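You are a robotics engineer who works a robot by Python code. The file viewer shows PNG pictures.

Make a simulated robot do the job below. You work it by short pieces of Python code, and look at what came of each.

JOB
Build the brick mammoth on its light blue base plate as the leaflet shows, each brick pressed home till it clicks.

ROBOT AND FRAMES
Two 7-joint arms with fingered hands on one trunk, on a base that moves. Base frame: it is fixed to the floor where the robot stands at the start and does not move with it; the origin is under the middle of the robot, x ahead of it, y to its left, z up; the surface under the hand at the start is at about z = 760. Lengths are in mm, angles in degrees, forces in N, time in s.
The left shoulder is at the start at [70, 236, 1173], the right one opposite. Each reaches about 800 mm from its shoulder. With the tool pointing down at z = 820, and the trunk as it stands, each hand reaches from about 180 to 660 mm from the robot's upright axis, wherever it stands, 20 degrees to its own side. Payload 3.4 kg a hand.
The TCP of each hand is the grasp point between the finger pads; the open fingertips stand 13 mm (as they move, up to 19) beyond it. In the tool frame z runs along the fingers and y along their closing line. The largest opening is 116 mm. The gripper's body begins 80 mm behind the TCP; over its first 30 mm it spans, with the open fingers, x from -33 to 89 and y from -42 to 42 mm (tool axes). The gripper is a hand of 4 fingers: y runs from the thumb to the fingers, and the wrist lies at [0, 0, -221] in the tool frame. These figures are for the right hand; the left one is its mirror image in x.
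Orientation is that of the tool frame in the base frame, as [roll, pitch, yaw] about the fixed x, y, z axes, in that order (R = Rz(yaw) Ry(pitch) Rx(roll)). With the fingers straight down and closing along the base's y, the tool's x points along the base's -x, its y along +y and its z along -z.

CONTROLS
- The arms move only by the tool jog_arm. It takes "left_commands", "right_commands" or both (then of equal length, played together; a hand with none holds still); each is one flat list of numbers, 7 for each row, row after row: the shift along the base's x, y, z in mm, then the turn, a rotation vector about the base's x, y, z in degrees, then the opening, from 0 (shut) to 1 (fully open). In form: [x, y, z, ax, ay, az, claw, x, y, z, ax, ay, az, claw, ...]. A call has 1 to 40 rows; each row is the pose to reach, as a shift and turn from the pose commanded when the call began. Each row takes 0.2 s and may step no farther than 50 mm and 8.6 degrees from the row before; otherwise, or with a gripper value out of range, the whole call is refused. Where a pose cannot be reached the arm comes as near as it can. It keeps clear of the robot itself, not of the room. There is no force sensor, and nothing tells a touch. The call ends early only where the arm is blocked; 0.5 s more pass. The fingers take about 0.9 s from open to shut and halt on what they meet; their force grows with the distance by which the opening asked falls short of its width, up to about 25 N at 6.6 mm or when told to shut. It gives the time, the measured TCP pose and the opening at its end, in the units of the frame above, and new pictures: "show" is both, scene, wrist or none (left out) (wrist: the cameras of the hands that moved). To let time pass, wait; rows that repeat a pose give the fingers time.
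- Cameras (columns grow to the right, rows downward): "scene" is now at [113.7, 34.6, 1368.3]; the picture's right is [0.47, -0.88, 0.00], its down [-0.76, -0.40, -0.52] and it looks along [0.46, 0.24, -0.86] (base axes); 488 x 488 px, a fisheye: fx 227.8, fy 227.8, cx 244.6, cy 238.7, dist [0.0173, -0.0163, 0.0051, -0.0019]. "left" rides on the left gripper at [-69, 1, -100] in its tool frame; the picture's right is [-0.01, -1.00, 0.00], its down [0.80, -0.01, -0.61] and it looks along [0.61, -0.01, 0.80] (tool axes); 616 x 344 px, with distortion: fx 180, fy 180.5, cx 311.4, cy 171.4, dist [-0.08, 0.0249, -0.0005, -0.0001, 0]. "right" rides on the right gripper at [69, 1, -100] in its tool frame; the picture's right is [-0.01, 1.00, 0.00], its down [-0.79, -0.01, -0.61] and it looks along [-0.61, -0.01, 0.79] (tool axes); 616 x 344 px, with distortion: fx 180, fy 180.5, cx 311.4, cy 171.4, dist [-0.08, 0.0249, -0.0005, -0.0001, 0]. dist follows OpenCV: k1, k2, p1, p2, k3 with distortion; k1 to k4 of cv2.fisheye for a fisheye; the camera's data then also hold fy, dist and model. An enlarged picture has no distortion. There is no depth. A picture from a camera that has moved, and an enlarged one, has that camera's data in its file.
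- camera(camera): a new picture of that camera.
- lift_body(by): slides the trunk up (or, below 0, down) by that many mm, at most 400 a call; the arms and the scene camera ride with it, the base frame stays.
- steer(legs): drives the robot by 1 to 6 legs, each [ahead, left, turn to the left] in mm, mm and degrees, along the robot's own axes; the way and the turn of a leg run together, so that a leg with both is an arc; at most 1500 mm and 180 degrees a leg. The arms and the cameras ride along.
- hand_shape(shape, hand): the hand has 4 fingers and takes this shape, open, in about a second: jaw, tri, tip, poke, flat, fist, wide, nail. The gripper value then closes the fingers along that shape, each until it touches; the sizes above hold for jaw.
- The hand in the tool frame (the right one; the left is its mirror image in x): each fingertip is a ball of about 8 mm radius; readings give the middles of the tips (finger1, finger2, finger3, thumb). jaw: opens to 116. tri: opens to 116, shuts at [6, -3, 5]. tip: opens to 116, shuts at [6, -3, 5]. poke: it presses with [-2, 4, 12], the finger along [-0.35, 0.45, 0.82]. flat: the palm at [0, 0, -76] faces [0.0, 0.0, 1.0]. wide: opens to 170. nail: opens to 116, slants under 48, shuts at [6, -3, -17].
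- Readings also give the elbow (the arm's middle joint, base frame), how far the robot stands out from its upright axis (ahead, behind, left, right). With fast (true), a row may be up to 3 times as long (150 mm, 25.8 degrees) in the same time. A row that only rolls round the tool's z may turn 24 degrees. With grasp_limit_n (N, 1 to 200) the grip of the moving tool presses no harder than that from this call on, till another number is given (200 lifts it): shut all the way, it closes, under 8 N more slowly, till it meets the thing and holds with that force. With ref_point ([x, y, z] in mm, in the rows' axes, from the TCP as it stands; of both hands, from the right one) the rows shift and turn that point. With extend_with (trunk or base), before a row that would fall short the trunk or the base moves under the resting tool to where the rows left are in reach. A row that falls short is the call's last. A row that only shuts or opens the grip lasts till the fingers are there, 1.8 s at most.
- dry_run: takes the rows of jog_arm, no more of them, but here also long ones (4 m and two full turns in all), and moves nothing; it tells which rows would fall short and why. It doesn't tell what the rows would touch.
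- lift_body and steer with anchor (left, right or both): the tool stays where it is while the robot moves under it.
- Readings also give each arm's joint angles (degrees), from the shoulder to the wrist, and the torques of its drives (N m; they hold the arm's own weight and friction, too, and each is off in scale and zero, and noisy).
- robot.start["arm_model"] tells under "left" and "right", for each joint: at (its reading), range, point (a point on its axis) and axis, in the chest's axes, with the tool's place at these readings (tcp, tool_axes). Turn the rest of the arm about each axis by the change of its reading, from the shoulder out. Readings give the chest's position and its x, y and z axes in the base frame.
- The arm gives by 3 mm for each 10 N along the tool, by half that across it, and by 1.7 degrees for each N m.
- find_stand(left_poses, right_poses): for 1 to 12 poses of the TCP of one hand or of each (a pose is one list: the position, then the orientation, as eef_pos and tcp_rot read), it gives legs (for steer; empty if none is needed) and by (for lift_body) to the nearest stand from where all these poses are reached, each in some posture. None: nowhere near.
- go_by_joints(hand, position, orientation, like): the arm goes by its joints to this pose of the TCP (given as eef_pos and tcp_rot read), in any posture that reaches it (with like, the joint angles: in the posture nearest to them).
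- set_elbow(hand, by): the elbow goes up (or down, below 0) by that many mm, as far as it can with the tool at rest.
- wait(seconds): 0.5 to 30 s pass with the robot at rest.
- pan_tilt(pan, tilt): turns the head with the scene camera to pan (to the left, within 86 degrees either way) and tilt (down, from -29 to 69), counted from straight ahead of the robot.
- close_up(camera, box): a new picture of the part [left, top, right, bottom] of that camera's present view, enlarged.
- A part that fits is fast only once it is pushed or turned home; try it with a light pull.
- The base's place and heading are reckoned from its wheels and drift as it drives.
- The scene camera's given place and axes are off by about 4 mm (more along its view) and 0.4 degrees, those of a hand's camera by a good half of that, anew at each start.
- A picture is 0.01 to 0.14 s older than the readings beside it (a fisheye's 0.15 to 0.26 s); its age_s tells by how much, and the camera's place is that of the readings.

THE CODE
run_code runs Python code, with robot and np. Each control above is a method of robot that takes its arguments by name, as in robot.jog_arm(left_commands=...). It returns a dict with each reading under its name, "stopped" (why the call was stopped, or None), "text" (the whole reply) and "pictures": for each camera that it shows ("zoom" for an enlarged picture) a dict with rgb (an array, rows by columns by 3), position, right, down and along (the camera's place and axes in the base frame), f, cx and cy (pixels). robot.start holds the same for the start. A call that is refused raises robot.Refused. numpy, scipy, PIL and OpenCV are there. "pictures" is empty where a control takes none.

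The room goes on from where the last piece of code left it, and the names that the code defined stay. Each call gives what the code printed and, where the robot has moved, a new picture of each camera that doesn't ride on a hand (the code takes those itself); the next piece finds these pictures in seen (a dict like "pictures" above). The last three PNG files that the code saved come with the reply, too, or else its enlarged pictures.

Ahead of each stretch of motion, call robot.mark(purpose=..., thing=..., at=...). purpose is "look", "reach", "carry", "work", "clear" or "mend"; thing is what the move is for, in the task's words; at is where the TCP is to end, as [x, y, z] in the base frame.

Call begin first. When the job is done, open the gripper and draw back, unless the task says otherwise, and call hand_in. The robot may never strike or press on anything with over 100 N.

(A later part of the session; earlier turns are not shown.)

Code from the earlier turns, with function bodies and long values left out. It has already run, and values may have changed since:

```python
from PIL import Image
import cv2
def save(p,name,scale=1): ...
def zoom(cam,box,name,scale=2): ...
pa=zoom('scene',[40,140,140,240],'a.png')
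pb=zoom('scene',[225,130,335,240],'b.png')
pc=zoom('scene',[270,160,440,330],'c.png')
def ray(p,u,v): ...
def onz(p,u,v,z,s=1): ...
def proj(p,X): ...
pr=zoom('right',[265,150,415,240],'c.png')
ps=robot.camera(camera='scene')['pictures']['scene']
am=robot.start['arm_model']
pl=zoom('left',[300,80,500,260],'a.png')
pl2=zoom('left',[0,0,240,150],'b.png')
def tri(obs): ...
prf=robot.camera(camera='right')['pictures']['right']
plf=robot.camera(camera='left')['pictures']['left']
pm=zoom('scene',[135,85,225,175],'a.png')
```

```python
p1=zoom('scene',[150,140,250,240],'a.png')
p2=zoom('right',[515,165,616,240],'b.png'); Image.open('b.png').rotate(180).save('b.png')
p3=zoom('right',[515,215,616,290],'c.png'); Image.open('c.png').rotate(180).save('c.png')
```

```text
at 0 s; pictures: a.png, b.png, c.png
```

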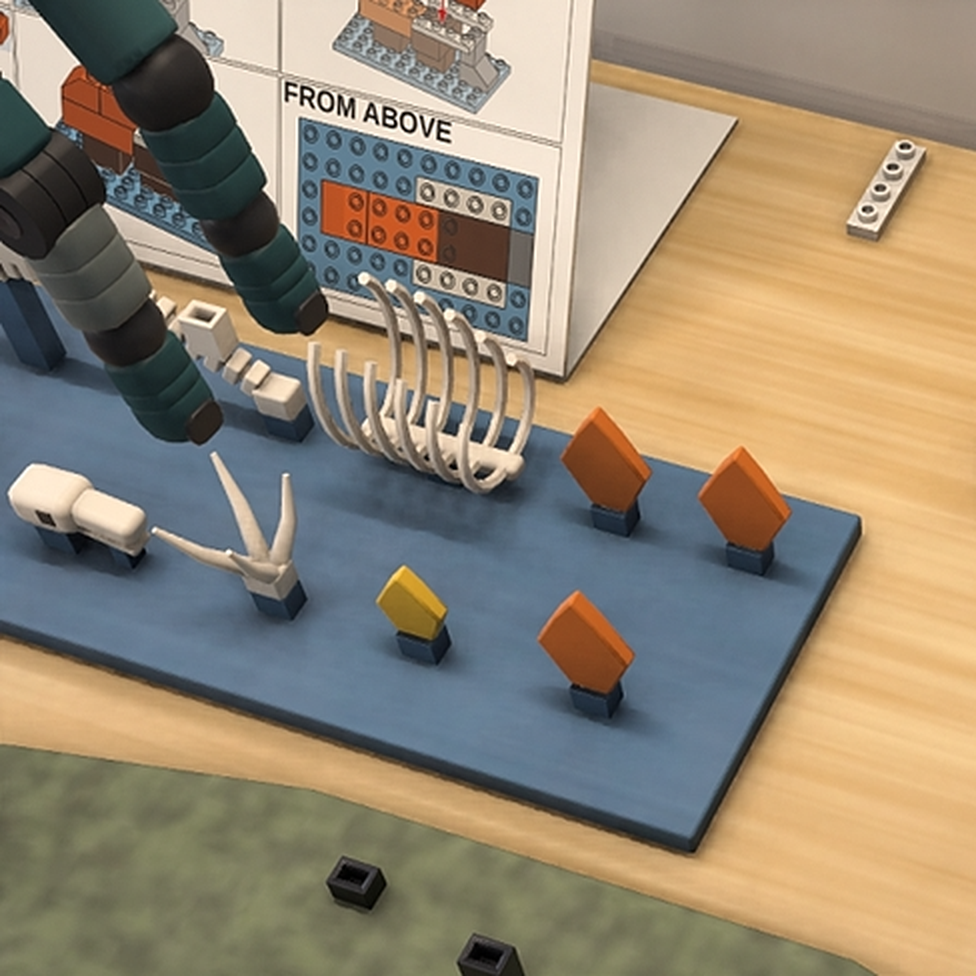

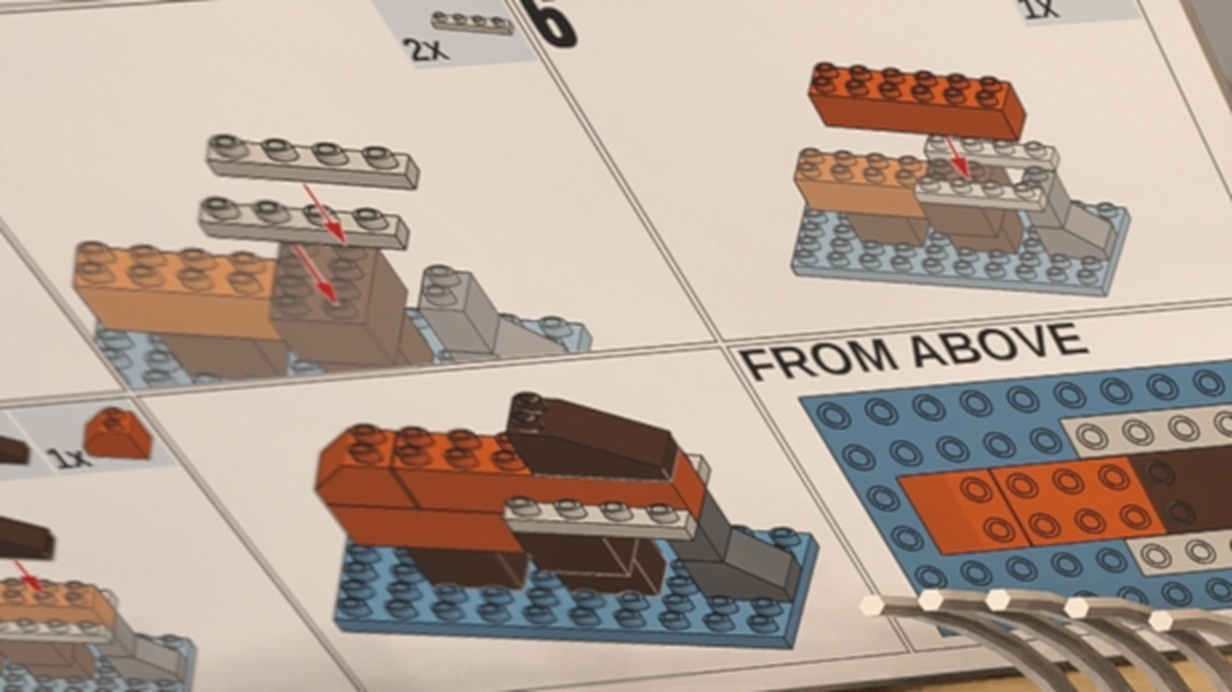

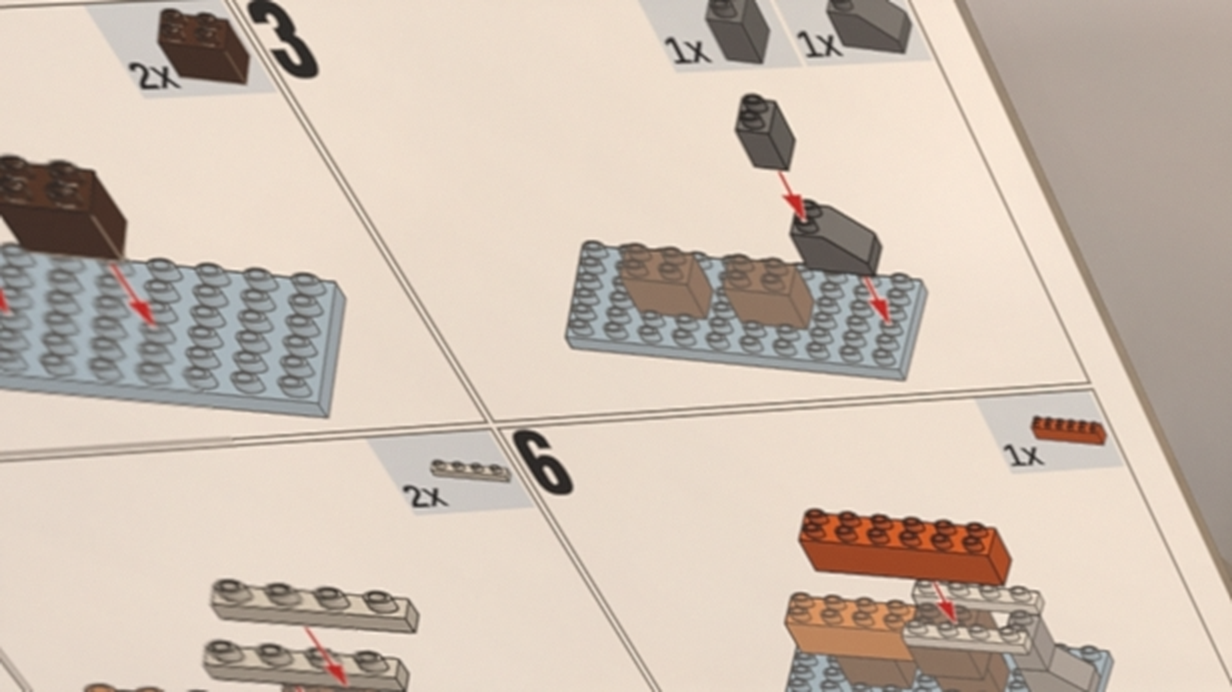

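```python
pt=zoom('left',[430,200,616,344],'a.png')
def onx(p,u,v,x,s=1):
    u=(np.asarray(u,float)+.5)/s-.5; v=(np.asarray(v,float)+.5)/s-.5
    d=ray(p,u,v); o=np.array(p['position'])
    return np.squeeze(o+d*((x-o[0])/d[:,0:1]))
for x in (60,90,120,150):
    print(x,onx(plf,[935,1040,1230,1000],[487,478,518,543],x,2).ravel())
for z in (1200,1230,1260):
    print(z,onz(ps,[170,420,700,65],[570,630,745,760],z,2).ravel())
from scipy.spatial.transform import Rotation as Rot
from scipy.optimize import least_squares
def fk(hand,q):
    m=am[hand]; R=np.eye(3); t=np.zeros(3); pts=[]
    for i in range(7):
        a=np.array(m['axis'][i]);a=a/np.linalg.norm(a);p0=np.array(m['point'][i])
        pts.append(R@p0+t)
        Ri=Rot.from_rotvec(a*np.radians(q[i]-m['at'][i])).as_matrix()
        t=R@(p0-Ri@p0)+t; R=R@Ri
    return R@np.array(m['tcp'])+t, R@np.array(m['tool_axes']).T, np.array(pts)
print(fk('left',am['left']['at'])[:2])
```

```text
60 [  60.    53.6  991.1   60.   -73.3  981.6   60.  -201.9 1014.5   60.    31.  1048.4]
90 [  90.    83.3 1008.3   90.   -32.3  999.6   90.  -149.6 1029.6   90.    62.7 1060.6]
120 [ 120.   113.1 1025.5  120.     8.6 1017.7  120.   -97.4 1044.7  120.    94.5 1072.7]
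150 [ 150.   142.9 1042.7  150.    49.5 1035.7  150.   -45.1 1059.9  150.   126.2 1084.9]
1200 [  91.6  188.  1200.   132.8   74.  1200.   137.9  -40.7 1200.   -26.6  185.8 1200. ]
1230 [  95.5  160.7 1230.   129.4   67.  1230.   133.6  -27.3 1230.    -1.6  158.8 1230. ]
1260 [  99.5  133.3 1260.   126.    59.9 1260.   129.2  -13.8 1260.    23.4  131.9 1260. ]
(array([326. , 386.4, -83.9]), array([[-1.,  0.,  0.],
       [ 0.,  1.,  0.],
       [-0.,  0., -1.]]))
at 0 s; pictures: a.png
```

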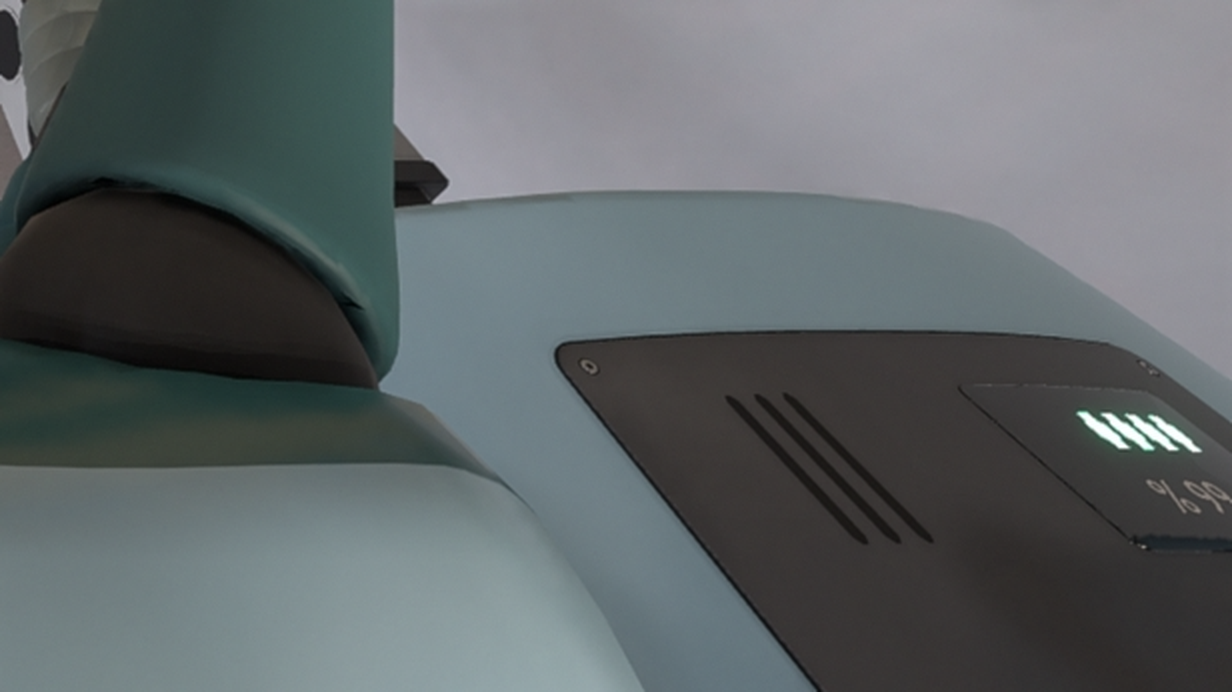

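```python
def Rz(a): return Rot.from_euler('z',a,degrees=True).as_matrix()
def Rdown(yaw): return Rot.from_euler('xyz',[180,0,yaw],degrees=True).as_matrix()
def armgeo(S,W,hand='left',L1=275,L2=305):
    return np.linalg.norm(W-S)
def ik(hand,P,R,q0=None,elbow_up=0):
    rng=np.array(am[hand]['range'])
    if q0 is None: q0=np.array(am[hand]['at'])
    q0=np.clip(q0,rng[:,0]+3,rng[:,1]-3)
    mid=rng.mean(1);half=(rng[:,1]-rng[:,0])/2
    def f(q):
        p,Rr,pts=fk(hand,q)
        return np.r_[p-P,Rot.from_matrix(Rr@R.T).as_rotvec()*300,((q-mid)/half)**3*2.0]
    s=least_squares(f,q0,bounds=(rng[:,0],rng[:,1]),max_nfev=80)
    return s.x,np.linalg.norm(s.fun[:6]),fk(hand,s.x)[2]
def tochest(st,P,R):
    x,y,h,z=st; Rb=Rz(h)
    return Rb.T@(np.array(P,float)-np.array([x+4,y+2,z])),Rb.T@R
T={'plate_a':([750,100,775],90),'plate_b':([750,-25,775],90),'plate_top':([750,-10,880],90),'plate_a-':([750,100,775],-90),'plate_b-':([750,-25,775],-90),
 'b22':([803,280,775],110),'w1':([803,420,775],10),'b24':([672,260,775],75),'os':([722,178,775],70),'bs':([638,55,775],105),
 'w2':([326,-18,775],90),'gs':([278,635,775],0),'g12':([221,870,775],50),'o24':([295,870,775],90),'o26':([308,750,775],80)}
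for st in [(220,150,-20,1100),(230,120,-10,1100),(240,50,0,1100)]:
    print(st)
    for k,(P,yaw) in T.items():
        Pc,Rc=tochest(st,P,Rdown(yaw))
        q,e,pts=ik('left',Pc,Rc,np.array([40,50,60,60,-70,80,0.]))
        el=Rz(st[2])@pts[3]+np.array([st[0]+4,st[1]+2,st[3]])
        print('  %-10s err %.1f'%(k,e),q.round(0),'elbow',el.round(0))
```

```text
(220, 150, -20, 1100)
  plate_a    err 0.1 [ 72.  31. -83.  84.  75. -85.  72.] elbow [ 631.  379. 1028.]
  plate_b    err 0.0 [ 75.   3. -85.  51.  76. -84.  68.] elbow [ 613.  245. 1034.]
  plate_top  err 0.0 [ 93.   9. -94.  62.  94. -88.  72.] elbow [ 631.  270. 1111.]
  plate_a-   err 0.0 [ 83.  31. -98.  84. -95.  77.  74.] elbow [ 639.  375. 1066.]
  plate_b-   err 0.0 [ 81.   3. -97.  51. -92.  79.  69.] elbow [ 617.  243. 1055.]
  b22        err 0.1 [ 54.  54. -60.  89.  70. -90.  69.] elbow [ 584.  491. 1009.]
  w1         err 0.0 [ 60.  75. -73.  89. -97.  79. 133.] elbow [ 539.  559. 1060.]
  b24        err 81.1 [  -3.    5.   14.  123. -164.  115.  172.] elbow [391. 374. 828.]
  os         err 92.9 [  17.    6.    3.  101. -164.  115.  172.] elbow [478. 339. 849.]
  bs         err 0.0 [ 78.  27. -95. 101.  78. -82. 110.] elbow [ 637.  356. 1046.]
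  w2         err 260.8 [ -66.  -23.  -19.  132. -164.   67.  172.] elbow [126. 314. 974.]
  gs         err 0.0 [ -52.  -18.   96.  125. -124.  104.   31.] elbow [146. 366. 938.]
  g12        err 0.0 [ -62.   29.  104.   48. -127.   93.   52.] elbow [ 231.  565. 1000.]
  o24        err 0.0 [ -57.   31.  100.   56. -128.   95.  103.] elbow [249. 569. 986.]
  o26        err 0.0 [ -55.    6.   94.   99. -124.  102.  110.] elbow [179. 478. 947.]
(230, 120, -10, 1100)
  plate_a    err 0.0 [ 79.  21. -93.  78.  81. -81.  68.] elbow [ 610.  366. 1048.]
  plate_b    err 0.0 [ 77.  -9. -89.  43.  79. -83.  62.] elbow [ 584.  227. 1040.]
  plate_top  err 0.0 [ 92.  -2. -93.  55.  93. -88.  66.] elbow [ 603.  257. 1108.]
  plate_a-   err 0.0 [ 83.  21. -99.  78. -94.  77.  68.] elbow [ 613.  363. 1065.]
  plate_b-   err 0.0 [ 80.  -9. -95.  43. -94.  80.  62.] elbow [ 586.  226. 1051.]
  b22        err 0.0 [ 60.  42. -64.  81.  68. -91.  63.] elbow [ 563.  468. 1002.]
  w1         err 0.0 [ 71.  61. -82.  80. -97.  80. 129.] elbow [ 527.  537. 1054.]
  b24        err 75.0 [   4.    7.    3.  116. -164.  115.  172.] elbow [394. 367. 832.]
  os         err 83.0 [  24.    3.   -7.   94. -164.  115.  172.] elbow [477. 329. 862.]
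  bs         err 21.0 [  12.  -23.  -24.   97.  -17. -115.   47.] elbow [398. 212. 865.]
  w2         err 254.5 [ -66.  -16.  -20.  136. -164.   72.  172.] elbow [103. 298. 969.]
  gs         err 0.0 [ -56.   -6.   86.  125. -123.  103.   37.] elbow [119. 380. 943.]
  g12        err 0.0 [ -57.   41.   97.   47. -128.   93.   55.] elbow [219. 565. 999.]
  o24        err 0.0 [ -52.   43.   91.   53. -128.   95.  105.] elbow [238. 571. 990.]
  o26        err 0.0 [ -53.   18.   86.   98. -124.  102.  113.] elbow [164. 486. 948.]
(240, 50, 0, 1100)
  plate_a    err 153.5 [  36.   -5.   -6.   73. -164.  108.  172.] elbow [494. 260. 896.]
  plate_b    err 178.7 [  73.  -21.   -5.    2. -164.   78.  172.] elbow [ 564.  188. 1055.]
  plate_top  err 188.4 [  87.  -21.   -6.    2. -164.   93.  172.] elbow [ 567.  187. 1114.]
  plate_a-   err 0.0 [  83.   18. -100.   77.  -94.   77.   60.] elbow [ 578.  342. 1065.]
  plate_b-   err 0.0 [ 80.  -9. -96.  50. -94.  80.  59.] elbow [ 573.  217. 1052.]
  b22        err 0.0 [ 67.  35. -72.  71.  71. -88.  53.] elbow [ 534.  423. 1015.]
  w1         err 0.0 [ 78.  49. -91.  64. -92.  78. 116.] elbow [ 510.  472. 1060.]
  b24        err 49.7 [  11.   10.   -5.  110. -164.  115.  172.] elbow [391. 331. 841.]
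  os         err 53.1 [  28.    3.  -14.   91. -164.  115.  172.] elbow [463. 294. 871.]
  bs         err 226.1 [  -9.  -17.    5.  121. -164.  105.  172.] elbow [300. 208. 837.]
  w2         err 226.2 [ -66.   -6.  -18.  144. -164.   81.  172.] elbow [ 75. 247. 965.]
  gs         err 0.0 [ -54.   16.   78.  113. -122.  102.   39.] elbow [108. 387. 946.]
  g12        err 16.4 [ -45.   71.   80.   12. -126.   81.   46.] elbow [ 270.  553. 1052.]
  o24        err 11.0 [ -32.   76.   47.   11. -106.   80.   94.] elbow [ 304.  556. 1052.]
  o26        err 0.0 [ -48.   39.   76.   81. -124.   99.  111.] elbow [171. 480. 965.]
at 0 s; pictures: none, as the robot has not moved
```

```python
# leaflet plane from three points, rectify zooms onto it
A=np.array([630.2,487.2,760.]);B=np.array([571.8,902.5,760.]);C=np.array([751.7,491.2,1034.5])
ex=(A-B)/np.linalg.norm(A-B); ey=(C-A)-ex*((C-A)@ex); ey/=np.linalg.norm(ey)
def rect(p,u0,u1,v0,v1,k=7):
    us=np.arange(u0,u1,1/k);vs=np.arange(v1,v0,-1/k)
    U,V=np.meshgrid(us,vs);X=B+U[...,None]*ex+V[...,None]*ey
    uv=proj(p,X.reshape(-1,3)).reshape(U.shape+(2,)).astype(np.float32)
    return cv2.remap(p['rgb'],uv[...,0],uv[...,1],cv2.INTER_CUBIC)
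def zleaf(cam,pfull,u0,u1,v0,v1,name):
    c=proj(pfull,[B+u*ex+v*ey for u in(u0,u1) for v in(v0,v1)])
    H,W=pfull['rgb'].shape[:2]
    box=[max(0,c[:,0].min()),max(0,c[:,1].min()),min(W,c[:,0].max()),min(H,c[:,1].max())]
    p=robot.close_up(camera=cam,box=[int(x) for x in box])['pictures']['zoom']
    Image.fromarray(rect(p,u0,u1,v0,v1)).save(name)
zleaf('scene',ps,135,285,175,275,'a.png')
zleaf('right',prf,270,420,175,275,'b.png')
zleaf('right',prf,270,420,5,185,'c.png')
```

```text
at 0 s; pictures: a.png, b.png, c.png
```

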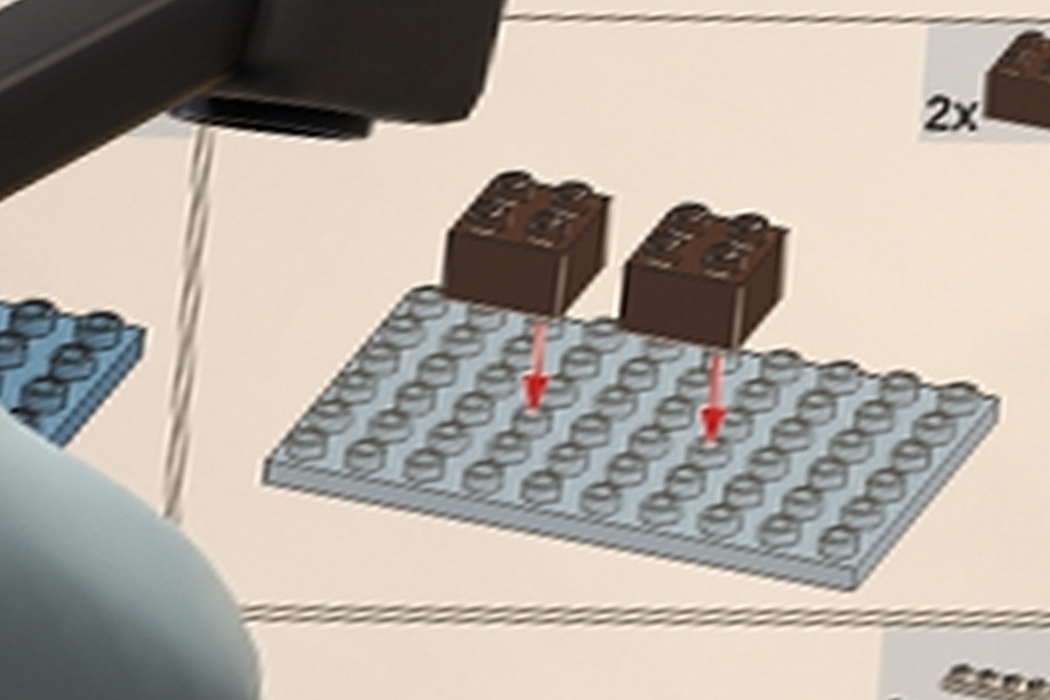

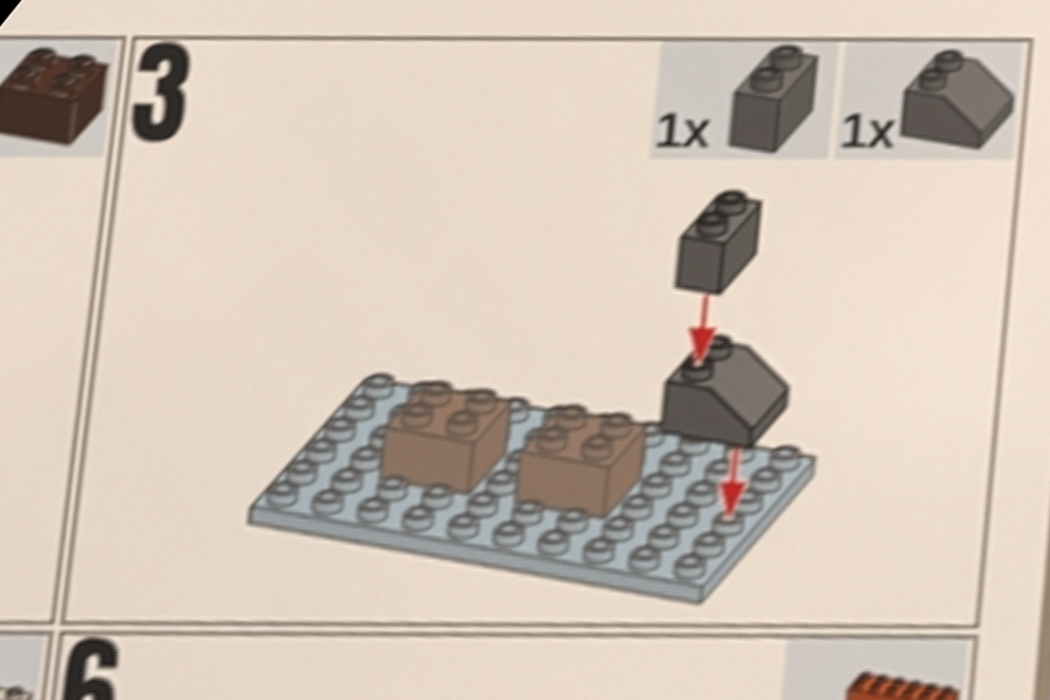

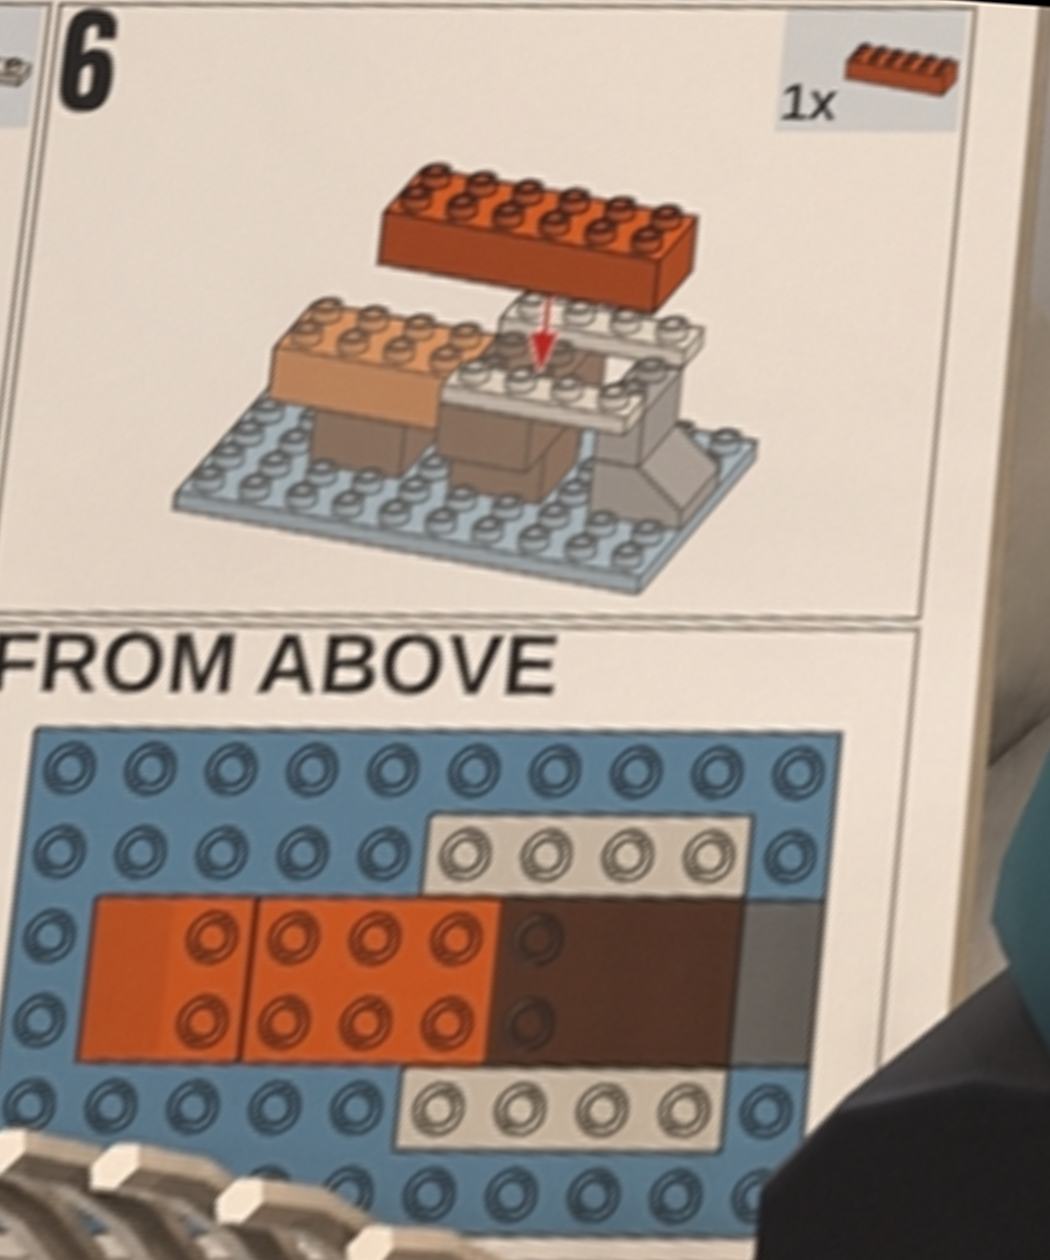

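```python
robot.mark(purpose='reach',thing='brown 2x2 brick',at=[803,280,775])
r=robot.steer(legs=[[130,130,0]])
print(r['text'])
prf=robot.camera(camera='right')['pictures']['right']; save(prf,'r.png',2)
ps=r['pictures']['scene']; save(ps,'s.png',2)
```

```text
time_s: 2.0
left_eef_pos: [460.8, 521.7, 1085.7]
left_tcp_rot: [-179.9, -0.3, -180.0]
left_width: 115.9
left_shape: jaw
left_fingertips: [[-19.2, 65.7, 5.3], [18.8, 66.5, 5.2], [18.9, -66.3, 5.8], [-19.3, -65.6, 5.1]]
left_joint angles: [-38.2, 86.4, 66.6, 122.4, -76.4, 115.3, -57.5]
left_joint torques: [5.2, 6.15, 4.05, 0.07, 0.05, -0.04, 0.01]
left_elbow: [208.8, 640.4, 1173.4]
right_eef_pos: [534.8, 207.4, 1028.1]
right_tcp_rot: [-179.8, -0.2, -180.0]
right_width: 116.2
right_shape: jaw
right_fingertips: [[18.0, 66.1, 4.7], [-19.3, 65.9, 5.8], [-19.1, -66.4, 5.1], [19.0, -66.2, 5.7]]
right_joint angles: [77.9, -2.5, -63.7, 86.3, 74.7, -115.3, -7.5]
right_joint torques: [10.14, -0.4, 6.39, 1.2, 0.14, -0.17, -0.05]
right_elbow: [466.9, -70.4, 1126.4]
trunk travel left (down, up): [-680.0, 260.0]
robot x, y, heading: [129.9, 130.9, 0.0]
stands out: [446.0, 263.0, 577.0, 294.0]
chest position: [133.1, 134.0, 1173.1]
chest axes: [[1.0, 0.0009, -0.0031], [-0.0009, 1.0, -0.0028], [0.0031, 0.0028, 1.0]]
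head pan, tilt: [27.9, 58.8]
at 2 s; pictures: scene, r.png, s.png
```

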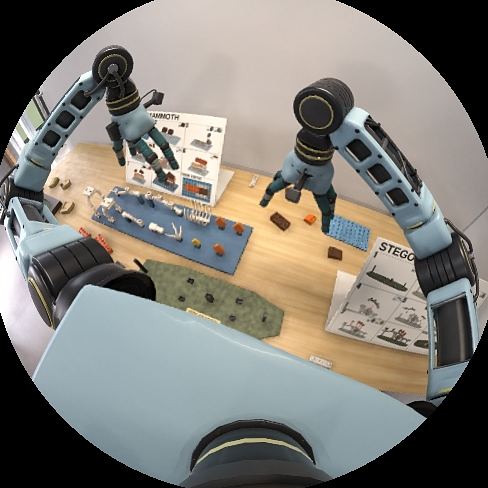

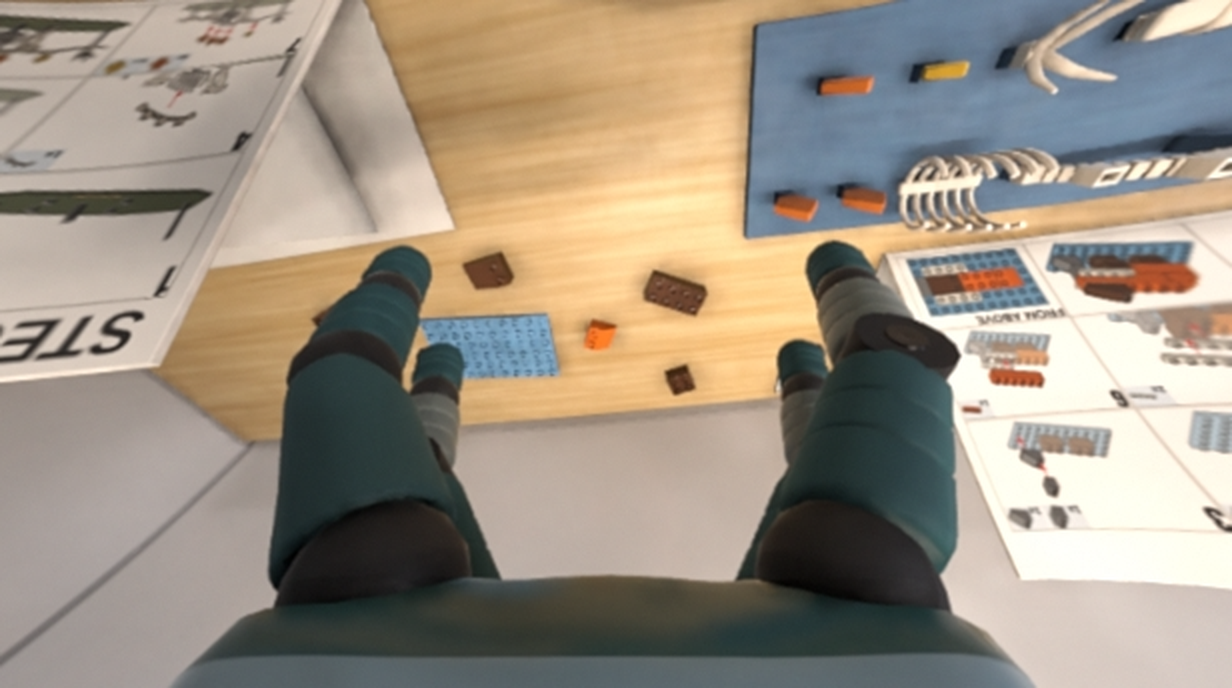

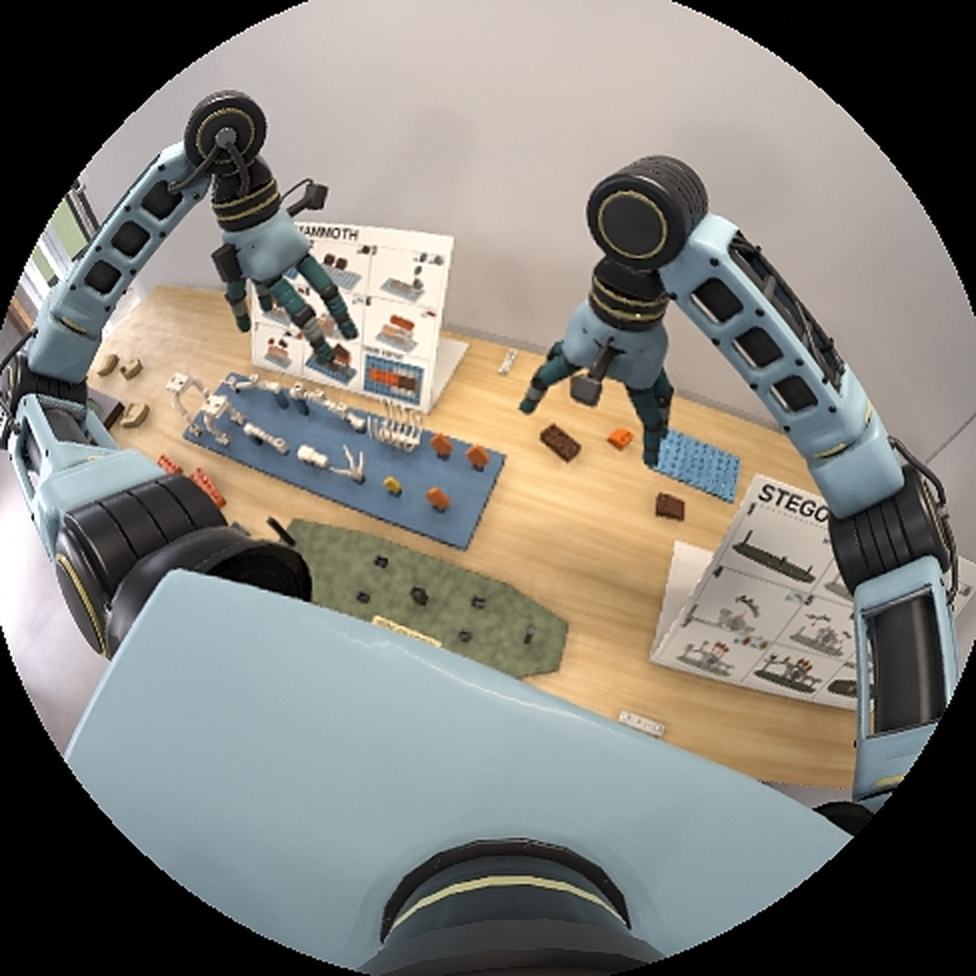

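```python
pz=zoom('right',[120,125,222,183],'a.png')
print(onz(prf,[314,325],[322,308],770,2))
pz2=zoom('scene',[300,195,382,277],'b.png')
pz3=zoom('scene',[115,140,200,225],'c.png')
print('wall corner',onz(prf,[250,160],[442,370],760,2))
```

```text
[[ 703.7 -185.   770. ]
 [ 683.5 -159.4  770. ]]
wall corner [[ 962.7 -458.5  760. ]
 [ 793.2 -476.3  760. ]]
at 2 s; pictures: a.png, b.png, c.png
```

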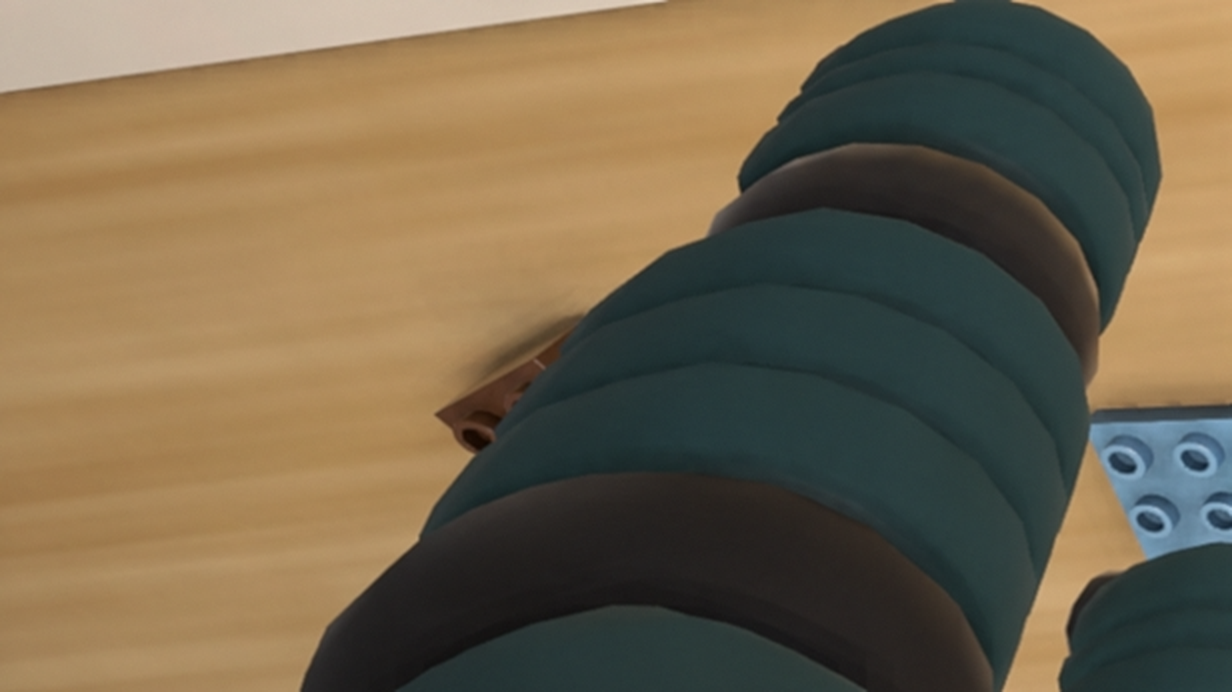

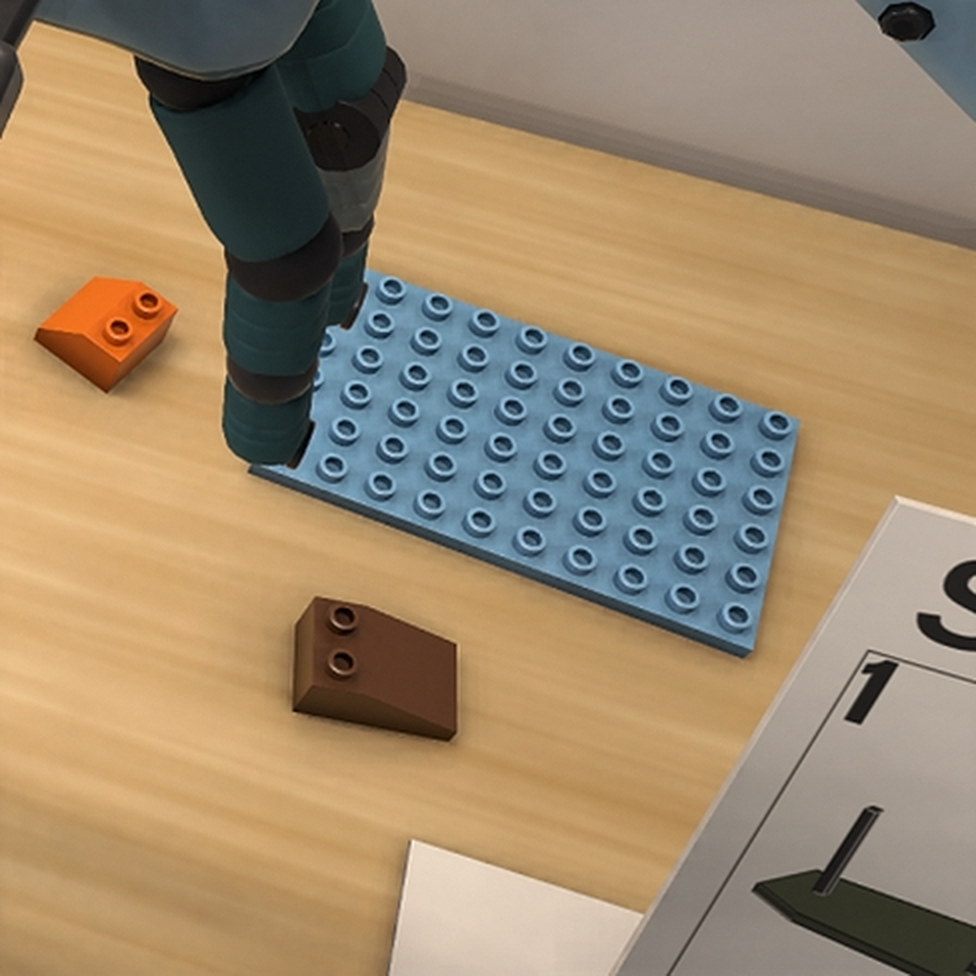

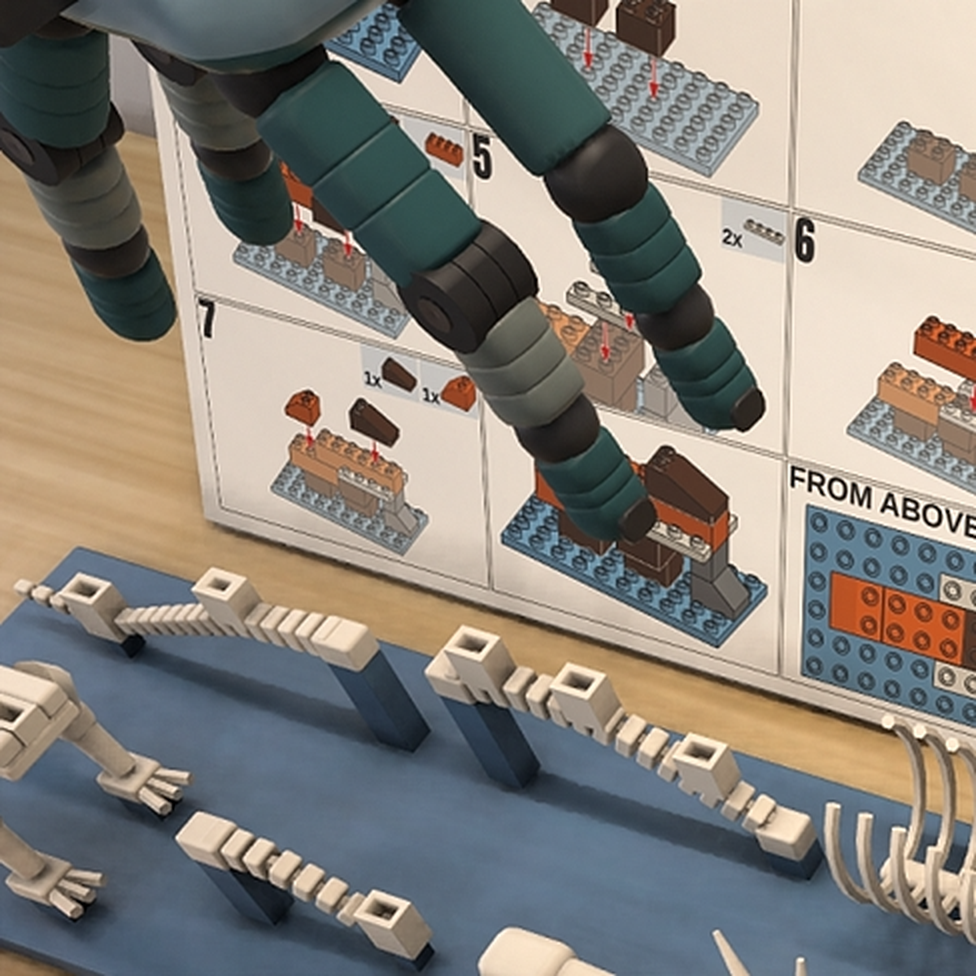

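```python
from scipy.interpolate import PchipInterpolator
from scipy.spatial.transform import Slerp
ST={'r':r}
def Rof(rpy): return Rot.from_euler('xyz',rpy,degrees=True).as_matrix()
def meas(hand='left'):
    r=ST['r']; return np.array(r[hand+'_eef_pos']),Rof(r[hand+'_tcp_rot'])
CMD={h:[*meas(h),1.0] for h in('left','right')}
def resync():
    for h in('left','right'): CMD[h][0],CMD[h][1]=meas(h)
def brief(r,hand='left'):
    print('t',r['time_s'],'stopped',r['stopped'],'pos',r[hand+'_eef_pos'],'rot',r[hand+'_tcp_rot'],'w',r[hand+'_width'])
    print(' q',r[hand+'_joint angles'],'elbow',r[hand+'_elbow'],'chest',r['chest position'],'base',r['robot x, y, heading'])
    print(' tq',r[hand+'_joint torques'],'tips',r[hand+'_fingertips'])
def plan(hand,wps,v=42,w=7.5,nmin=1):
    # wps: list of (pos,R,claw); None keeps the last
    P=[CMD[hand][0]];Rs=[CMD[hand][1]];C=[CMD[hand][2]]
    for p,R,c in wps:
        P.append(P[-1] if p is None else np.array(p,float));Rs.append(Rs[-1] if R is None else R);C.append(C[-1] if c is None else c)
    P=np.array(P);RR=Rot.from_matrix(np.array(Rs))
    seg=[max(np.linalg.norm(P[i+1]-P[i])/v,np.degrees((RR[i+1]*RR[i].inv()).magnitude())/w,1e-3) for i in range(len(P)-1)]
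    s=np.r_[0,np.cumsum(seg)]
    fp=PchipInterpolator(s,P) if len(P)>2 else (lambda t:np.array([P[0]+(P[1]-P[0])*x/s[-1] for x in t]))
    sl=Slerp(s,RR)
    n=max(nmin,int(np.ceil(s[-1])))
    while True:
        if n>=4:
            wt=np.ones(n);wt[0]=.6;wt[-1]=.4;wt[-2]=.8
        else: wt=np.ones(n)
        t=np.clip(np.cumsum(wt)/wt.sum()*s[-1],0,s[-1])
        pp=fp(t);rr=sl(t);cc=np.interp(t,s,C)
        dp=np.linalg.norm(np.diff(np.vstack([P[0],pp]),axis=0),axis=1).max()
        al=Rot.concatenate([RR[0],rr]);da=np.degrees((al[1:]*al[:-1].inv()).magnitude()).max()
        if dp<=min(49,v*1.17) and da<=8.4: break
        n+=1
    return [(pp[i],rr[i].as_matrix(),float(cc[i])) for i in range(n)]
def rows(hand,path):
    p0,R0,_=CMD[hand]; out=[]
    for p,R,c in path: out+=[*map(float,p-p0),*map(float,Rot.from_matrix(R@R0.T).as_rotvec(degrees=True)),float(np.clip(c,0,1))]
    return out
def run(hand,path,**kw):
    for i in range(0,len(path),40):
        ch=path[i:i+40]
        r=robot.jog_arm(**{hand+'_commands':rows(hand,ch)},**kw); ST['r']=r
        CMD[hand]=[ch[-1][0].copy(),ch[-1][1].copy(),ch[-1][2]]
        if r['stopped']:
            print('STOPPED',r['text']); break
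    brief(r,hand); return r
def dry(hand,path):
    r=robot.dry_run(**{hand+'_commands':rows(hand,path[:40])}); print(len(path),'rows:',r['text']); return r
path=plan('right',[([455,90,1045],None,None),([430,-200,1060],Rdown(180),None)])
dry('right',path)
```

```text
11 rows: every row is in reach
right fingertips at the last pose, as now bent (base frame): [[409.0, -137.0, 1056.0], [447.0, -137.0, 1056.0], [447.0, -269.0, 1056.0], [409.0, -269.0, 1056.0]]
at 2 s; pictures: scene
```

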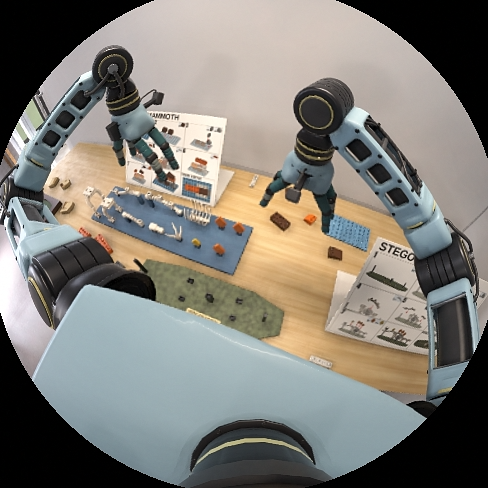

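```python
robot.mark(purpose='clear',thing='right hand out of the way of the base plate',at=[430,-200,1060])
r=run('right',path)
print(r['stands out'])
ps=robot.camera(camera='scene')['pictures']['scene']; save(ps,'s.png',2)
prf=robot.camera(camera='right')['pictures']['right']; save(prf,'r.png',2)
```

```text
t 5.4 stopped None pos [428.8, -201.4, 1059.4] rot [179.9, 0.2, -179.9] w 116.2
 q [88.6, 95.7, -63.3, 136.0, 108.8, -106.9, -46.9] elbow [200.5, -377.8, 1184.8] chest [131.4, 130.9, 1170.9] base [129.9, 130.9, -0.1]
 tq [3.68, 0.95, 5.47, -1.47, 0.1, -0.17, -0.1] tips [[18.0, 66.1, 4.7], [-19.3, 65.9, 5.8], [-19.1, -66.4, 5.1], [19.0, -66.2, 5.7]]
[426.0, 263.0, 574.0, 577.0]
at 5 s; pictures: scene, s.png, r.png
```

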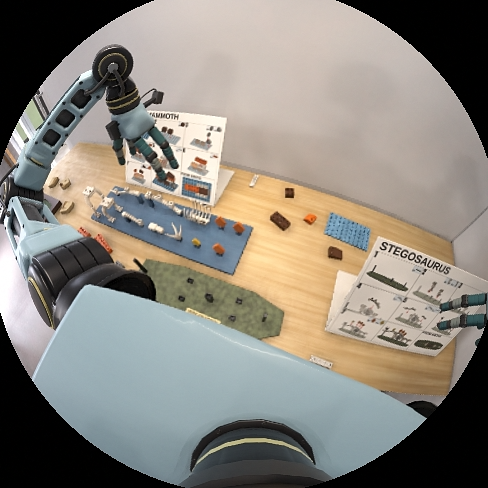

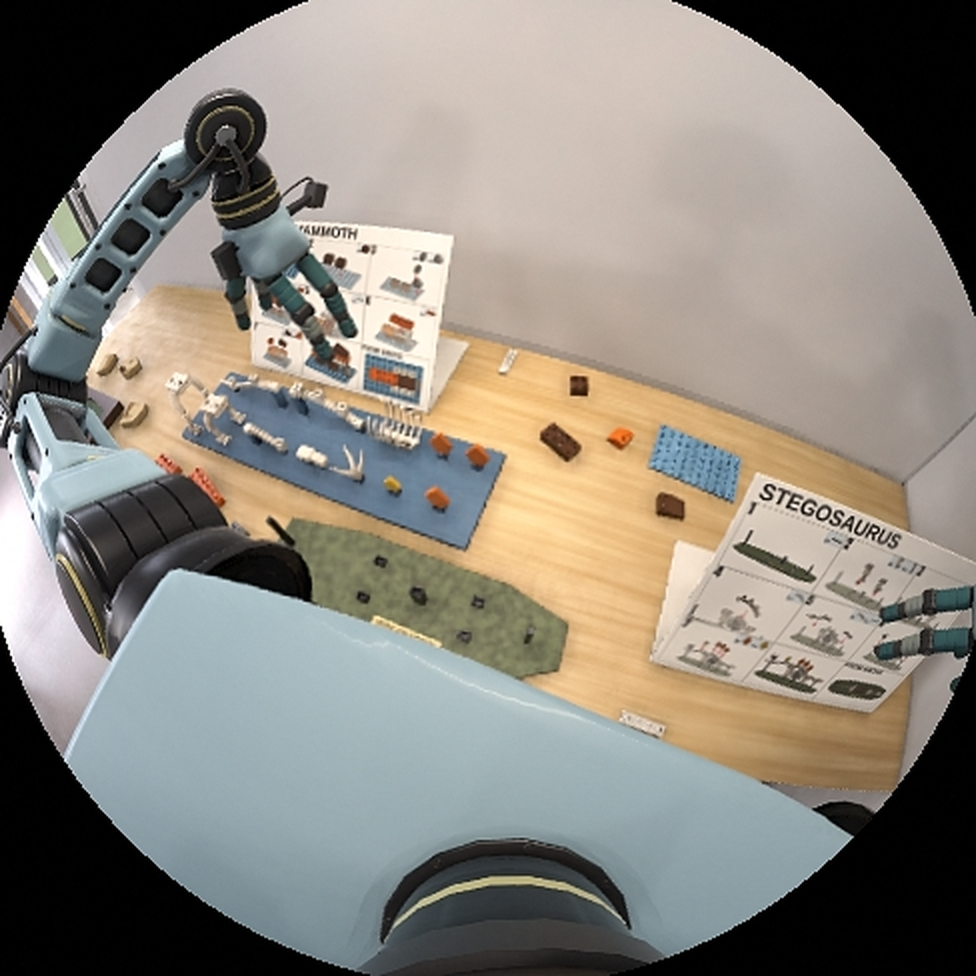

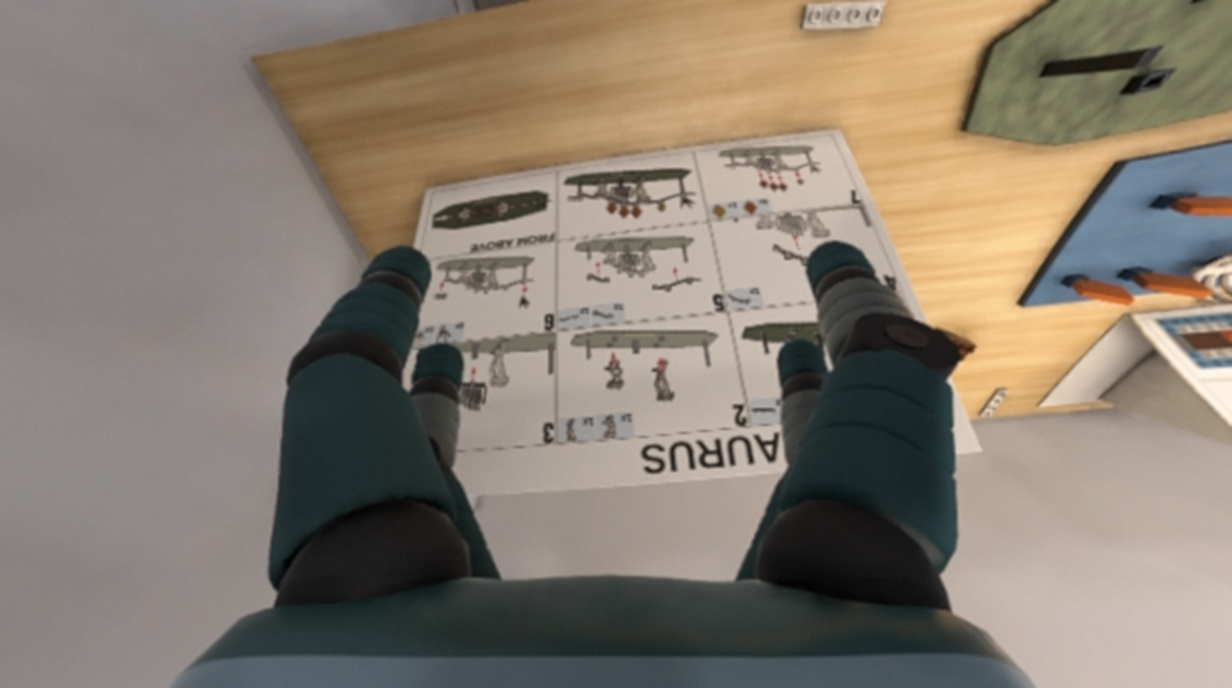

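```python
p0=robot.start['pictures']['scene']
print('leg',onz(p0,[341,400],[354,346],0))
print('table right end',onz(prf,[250,365],[57,255],760,2))
print('steg TL',tri([(prf,982,452,2),(ps,757,472,2),(pc,277,184,2),(pz2,897,496,2)]))
print('steg BL',tri([(prf,838,130,2),(ps,650,660,2),(pc,122,581,2)]))
print('steg BR',tri([(prf,428,187,2),(ps,873,712,2),(pc,739,789,2)]))
print('mam TR',tri([(ps,454,235,2),(pm,829,263,2)]))
# plate studs in the scene zoom
print(onz(pz2,[391,776,735,331],[287,423,614,464],770,2))
def segrect(a,b,o,e1,e2):
    t=np.linspace(0,1,40)[:,None];X=a+(b-a)*t-o
    u=np.clip(X@e1/(e1@e1),0,1);v=np.clip(X@e2/(e2@e2),0,1)
    return np.linalg.norm(X-u[:,None]*e1-v[:,None]*e2,axis=1).min()
LS=(np.array([411.,6,760]),np.array([53.,-416,0]),np.array([142.,18,270]))
LM=(np.array([630.,487,760]),np.array([-58.,415,0]),np.array([115.,16,275]))
for st in [(235,60,-20,1171),(240,20,-20,1171),(230,60,-30,1171)]:
    S=np.array([st[0]+2,st[1],st[3]])+Rz(st[2])@np.array([67.4,234,0])
    for name,P in [('b22b',[695,-150,775]),('c67',[750,24,781])]:
        W=np.array(P)+[0,0,221.];d=W-S;D=np.linalg.norm(d);n=d/D
        a=(275**2-305**2+D*D)/(2*D);rr=np.sqrt(275**2-a*a)
        side=np.cross([0,0,1],n);side/=np.linalg.norm(side);up=np.cross(n,side)
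        print(st,name,'D %.0f'%D,[ (ang,round(segrect(S+n*a+rr*(np.cos(np.radians(ang))*side+np.sin(np.radians(ang))*up),W,*LS))) for ang in(-60,-30,0,30,60,90)])
```

```text
leg [[ 396.6 -475.4    0. ]
 [ 589.1 -889.     0. ]]
table right end [[ 338.2 -539.5  760. ]
 [ 528.2 -518.1  760. ]]
steg TL (array([ 551.5,   29. , 1027.7]), [1.4, 0.5, 3.8, 2.9])
steg BL (array([405.4,   7.9, 769.7]), [6.0, 5.4, 2.3])
steg BR (array([ 455.7, -402.5,  773.4]), [7.4, 5.6, 2.1])
mam TR (array([ 784.8,  512.8, 1018.9]), [0.1, 0.1])
[[792.7  96.3 770. ]
 [797.2 -30.6 770. ]
 [717.9 -33.1 770. ]
 [713.   93.9 770. ]]
(235, 60, -20, 1171) b22b D 543 [(-60, 51), (-30, 71), (0, 89), (30, 99), (60, 94), (90, 82)]
(235, 60, -20, 1171) c67 D 468 [(-60, 155), (-30, 174), (0, 183), (30, 184), (60, 177), (90, 160)]
(240, 20, -20, 1171) b22b D 511 [(-60, 63), (-30, 85), (0, 107), (30, 112), (60, 105), (90, 90)]
(240, 20, -20, 1171) c67 D 446 [(-60, 151), (-30, 172), (0, 182), (30, 184), (60, 179), (90, 164)]
(230, 60, -30, 1171) b22b D 507 [(-60, 75), (-30, 99), (0, 117), (30, 117), (60, 109), (90, 94)]
(230, 60, -30, 1171) c67 D 434 [(-60, 159), (-30, 179), (0, 188), (30, 189), (60, 184), (90, 170)]
at 5 s; pictures: none, as the robot has not moved
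```

```python
robot.mark(purpose='reach',thing='brown 2x2 brick',at=[803,280,775])
r=robot.steer(legs=[[0,0,-30],[130,-41,0]]); ST['r']=r; resync(); brief(r)
ps=r['pictures']['scene']; save(ps,'s.png',2)
plf=robot.camera(camera='left')['pictures']['left']; save(plf,'l.png',2)
```

```text
t 8.9 stopped None pos [703.8, 201.8, 1087.0] rot [-179.9, 0.0, 149.9] w 115.9
 q [-38.1, 86.6, 66.7, 122.0, -76.3, 115.4, -57.7] elbow [551.1, 427.8, 1170.1] chest [225.1, 28.6, 1171.2] base [221.0, 29.3, -29.7]
 tq [4.46, 7.14, 3.62, -0.67, -0.12, -0.18, -0.04] tips [[-19.2, 65.7, 5.3], [18.8, 66.5, 5.2], [18.9, -66.3, 5.8], [-19.3, -65.6, 5.1]]
at 9 s; pictures: scene, s.png, l.png
```

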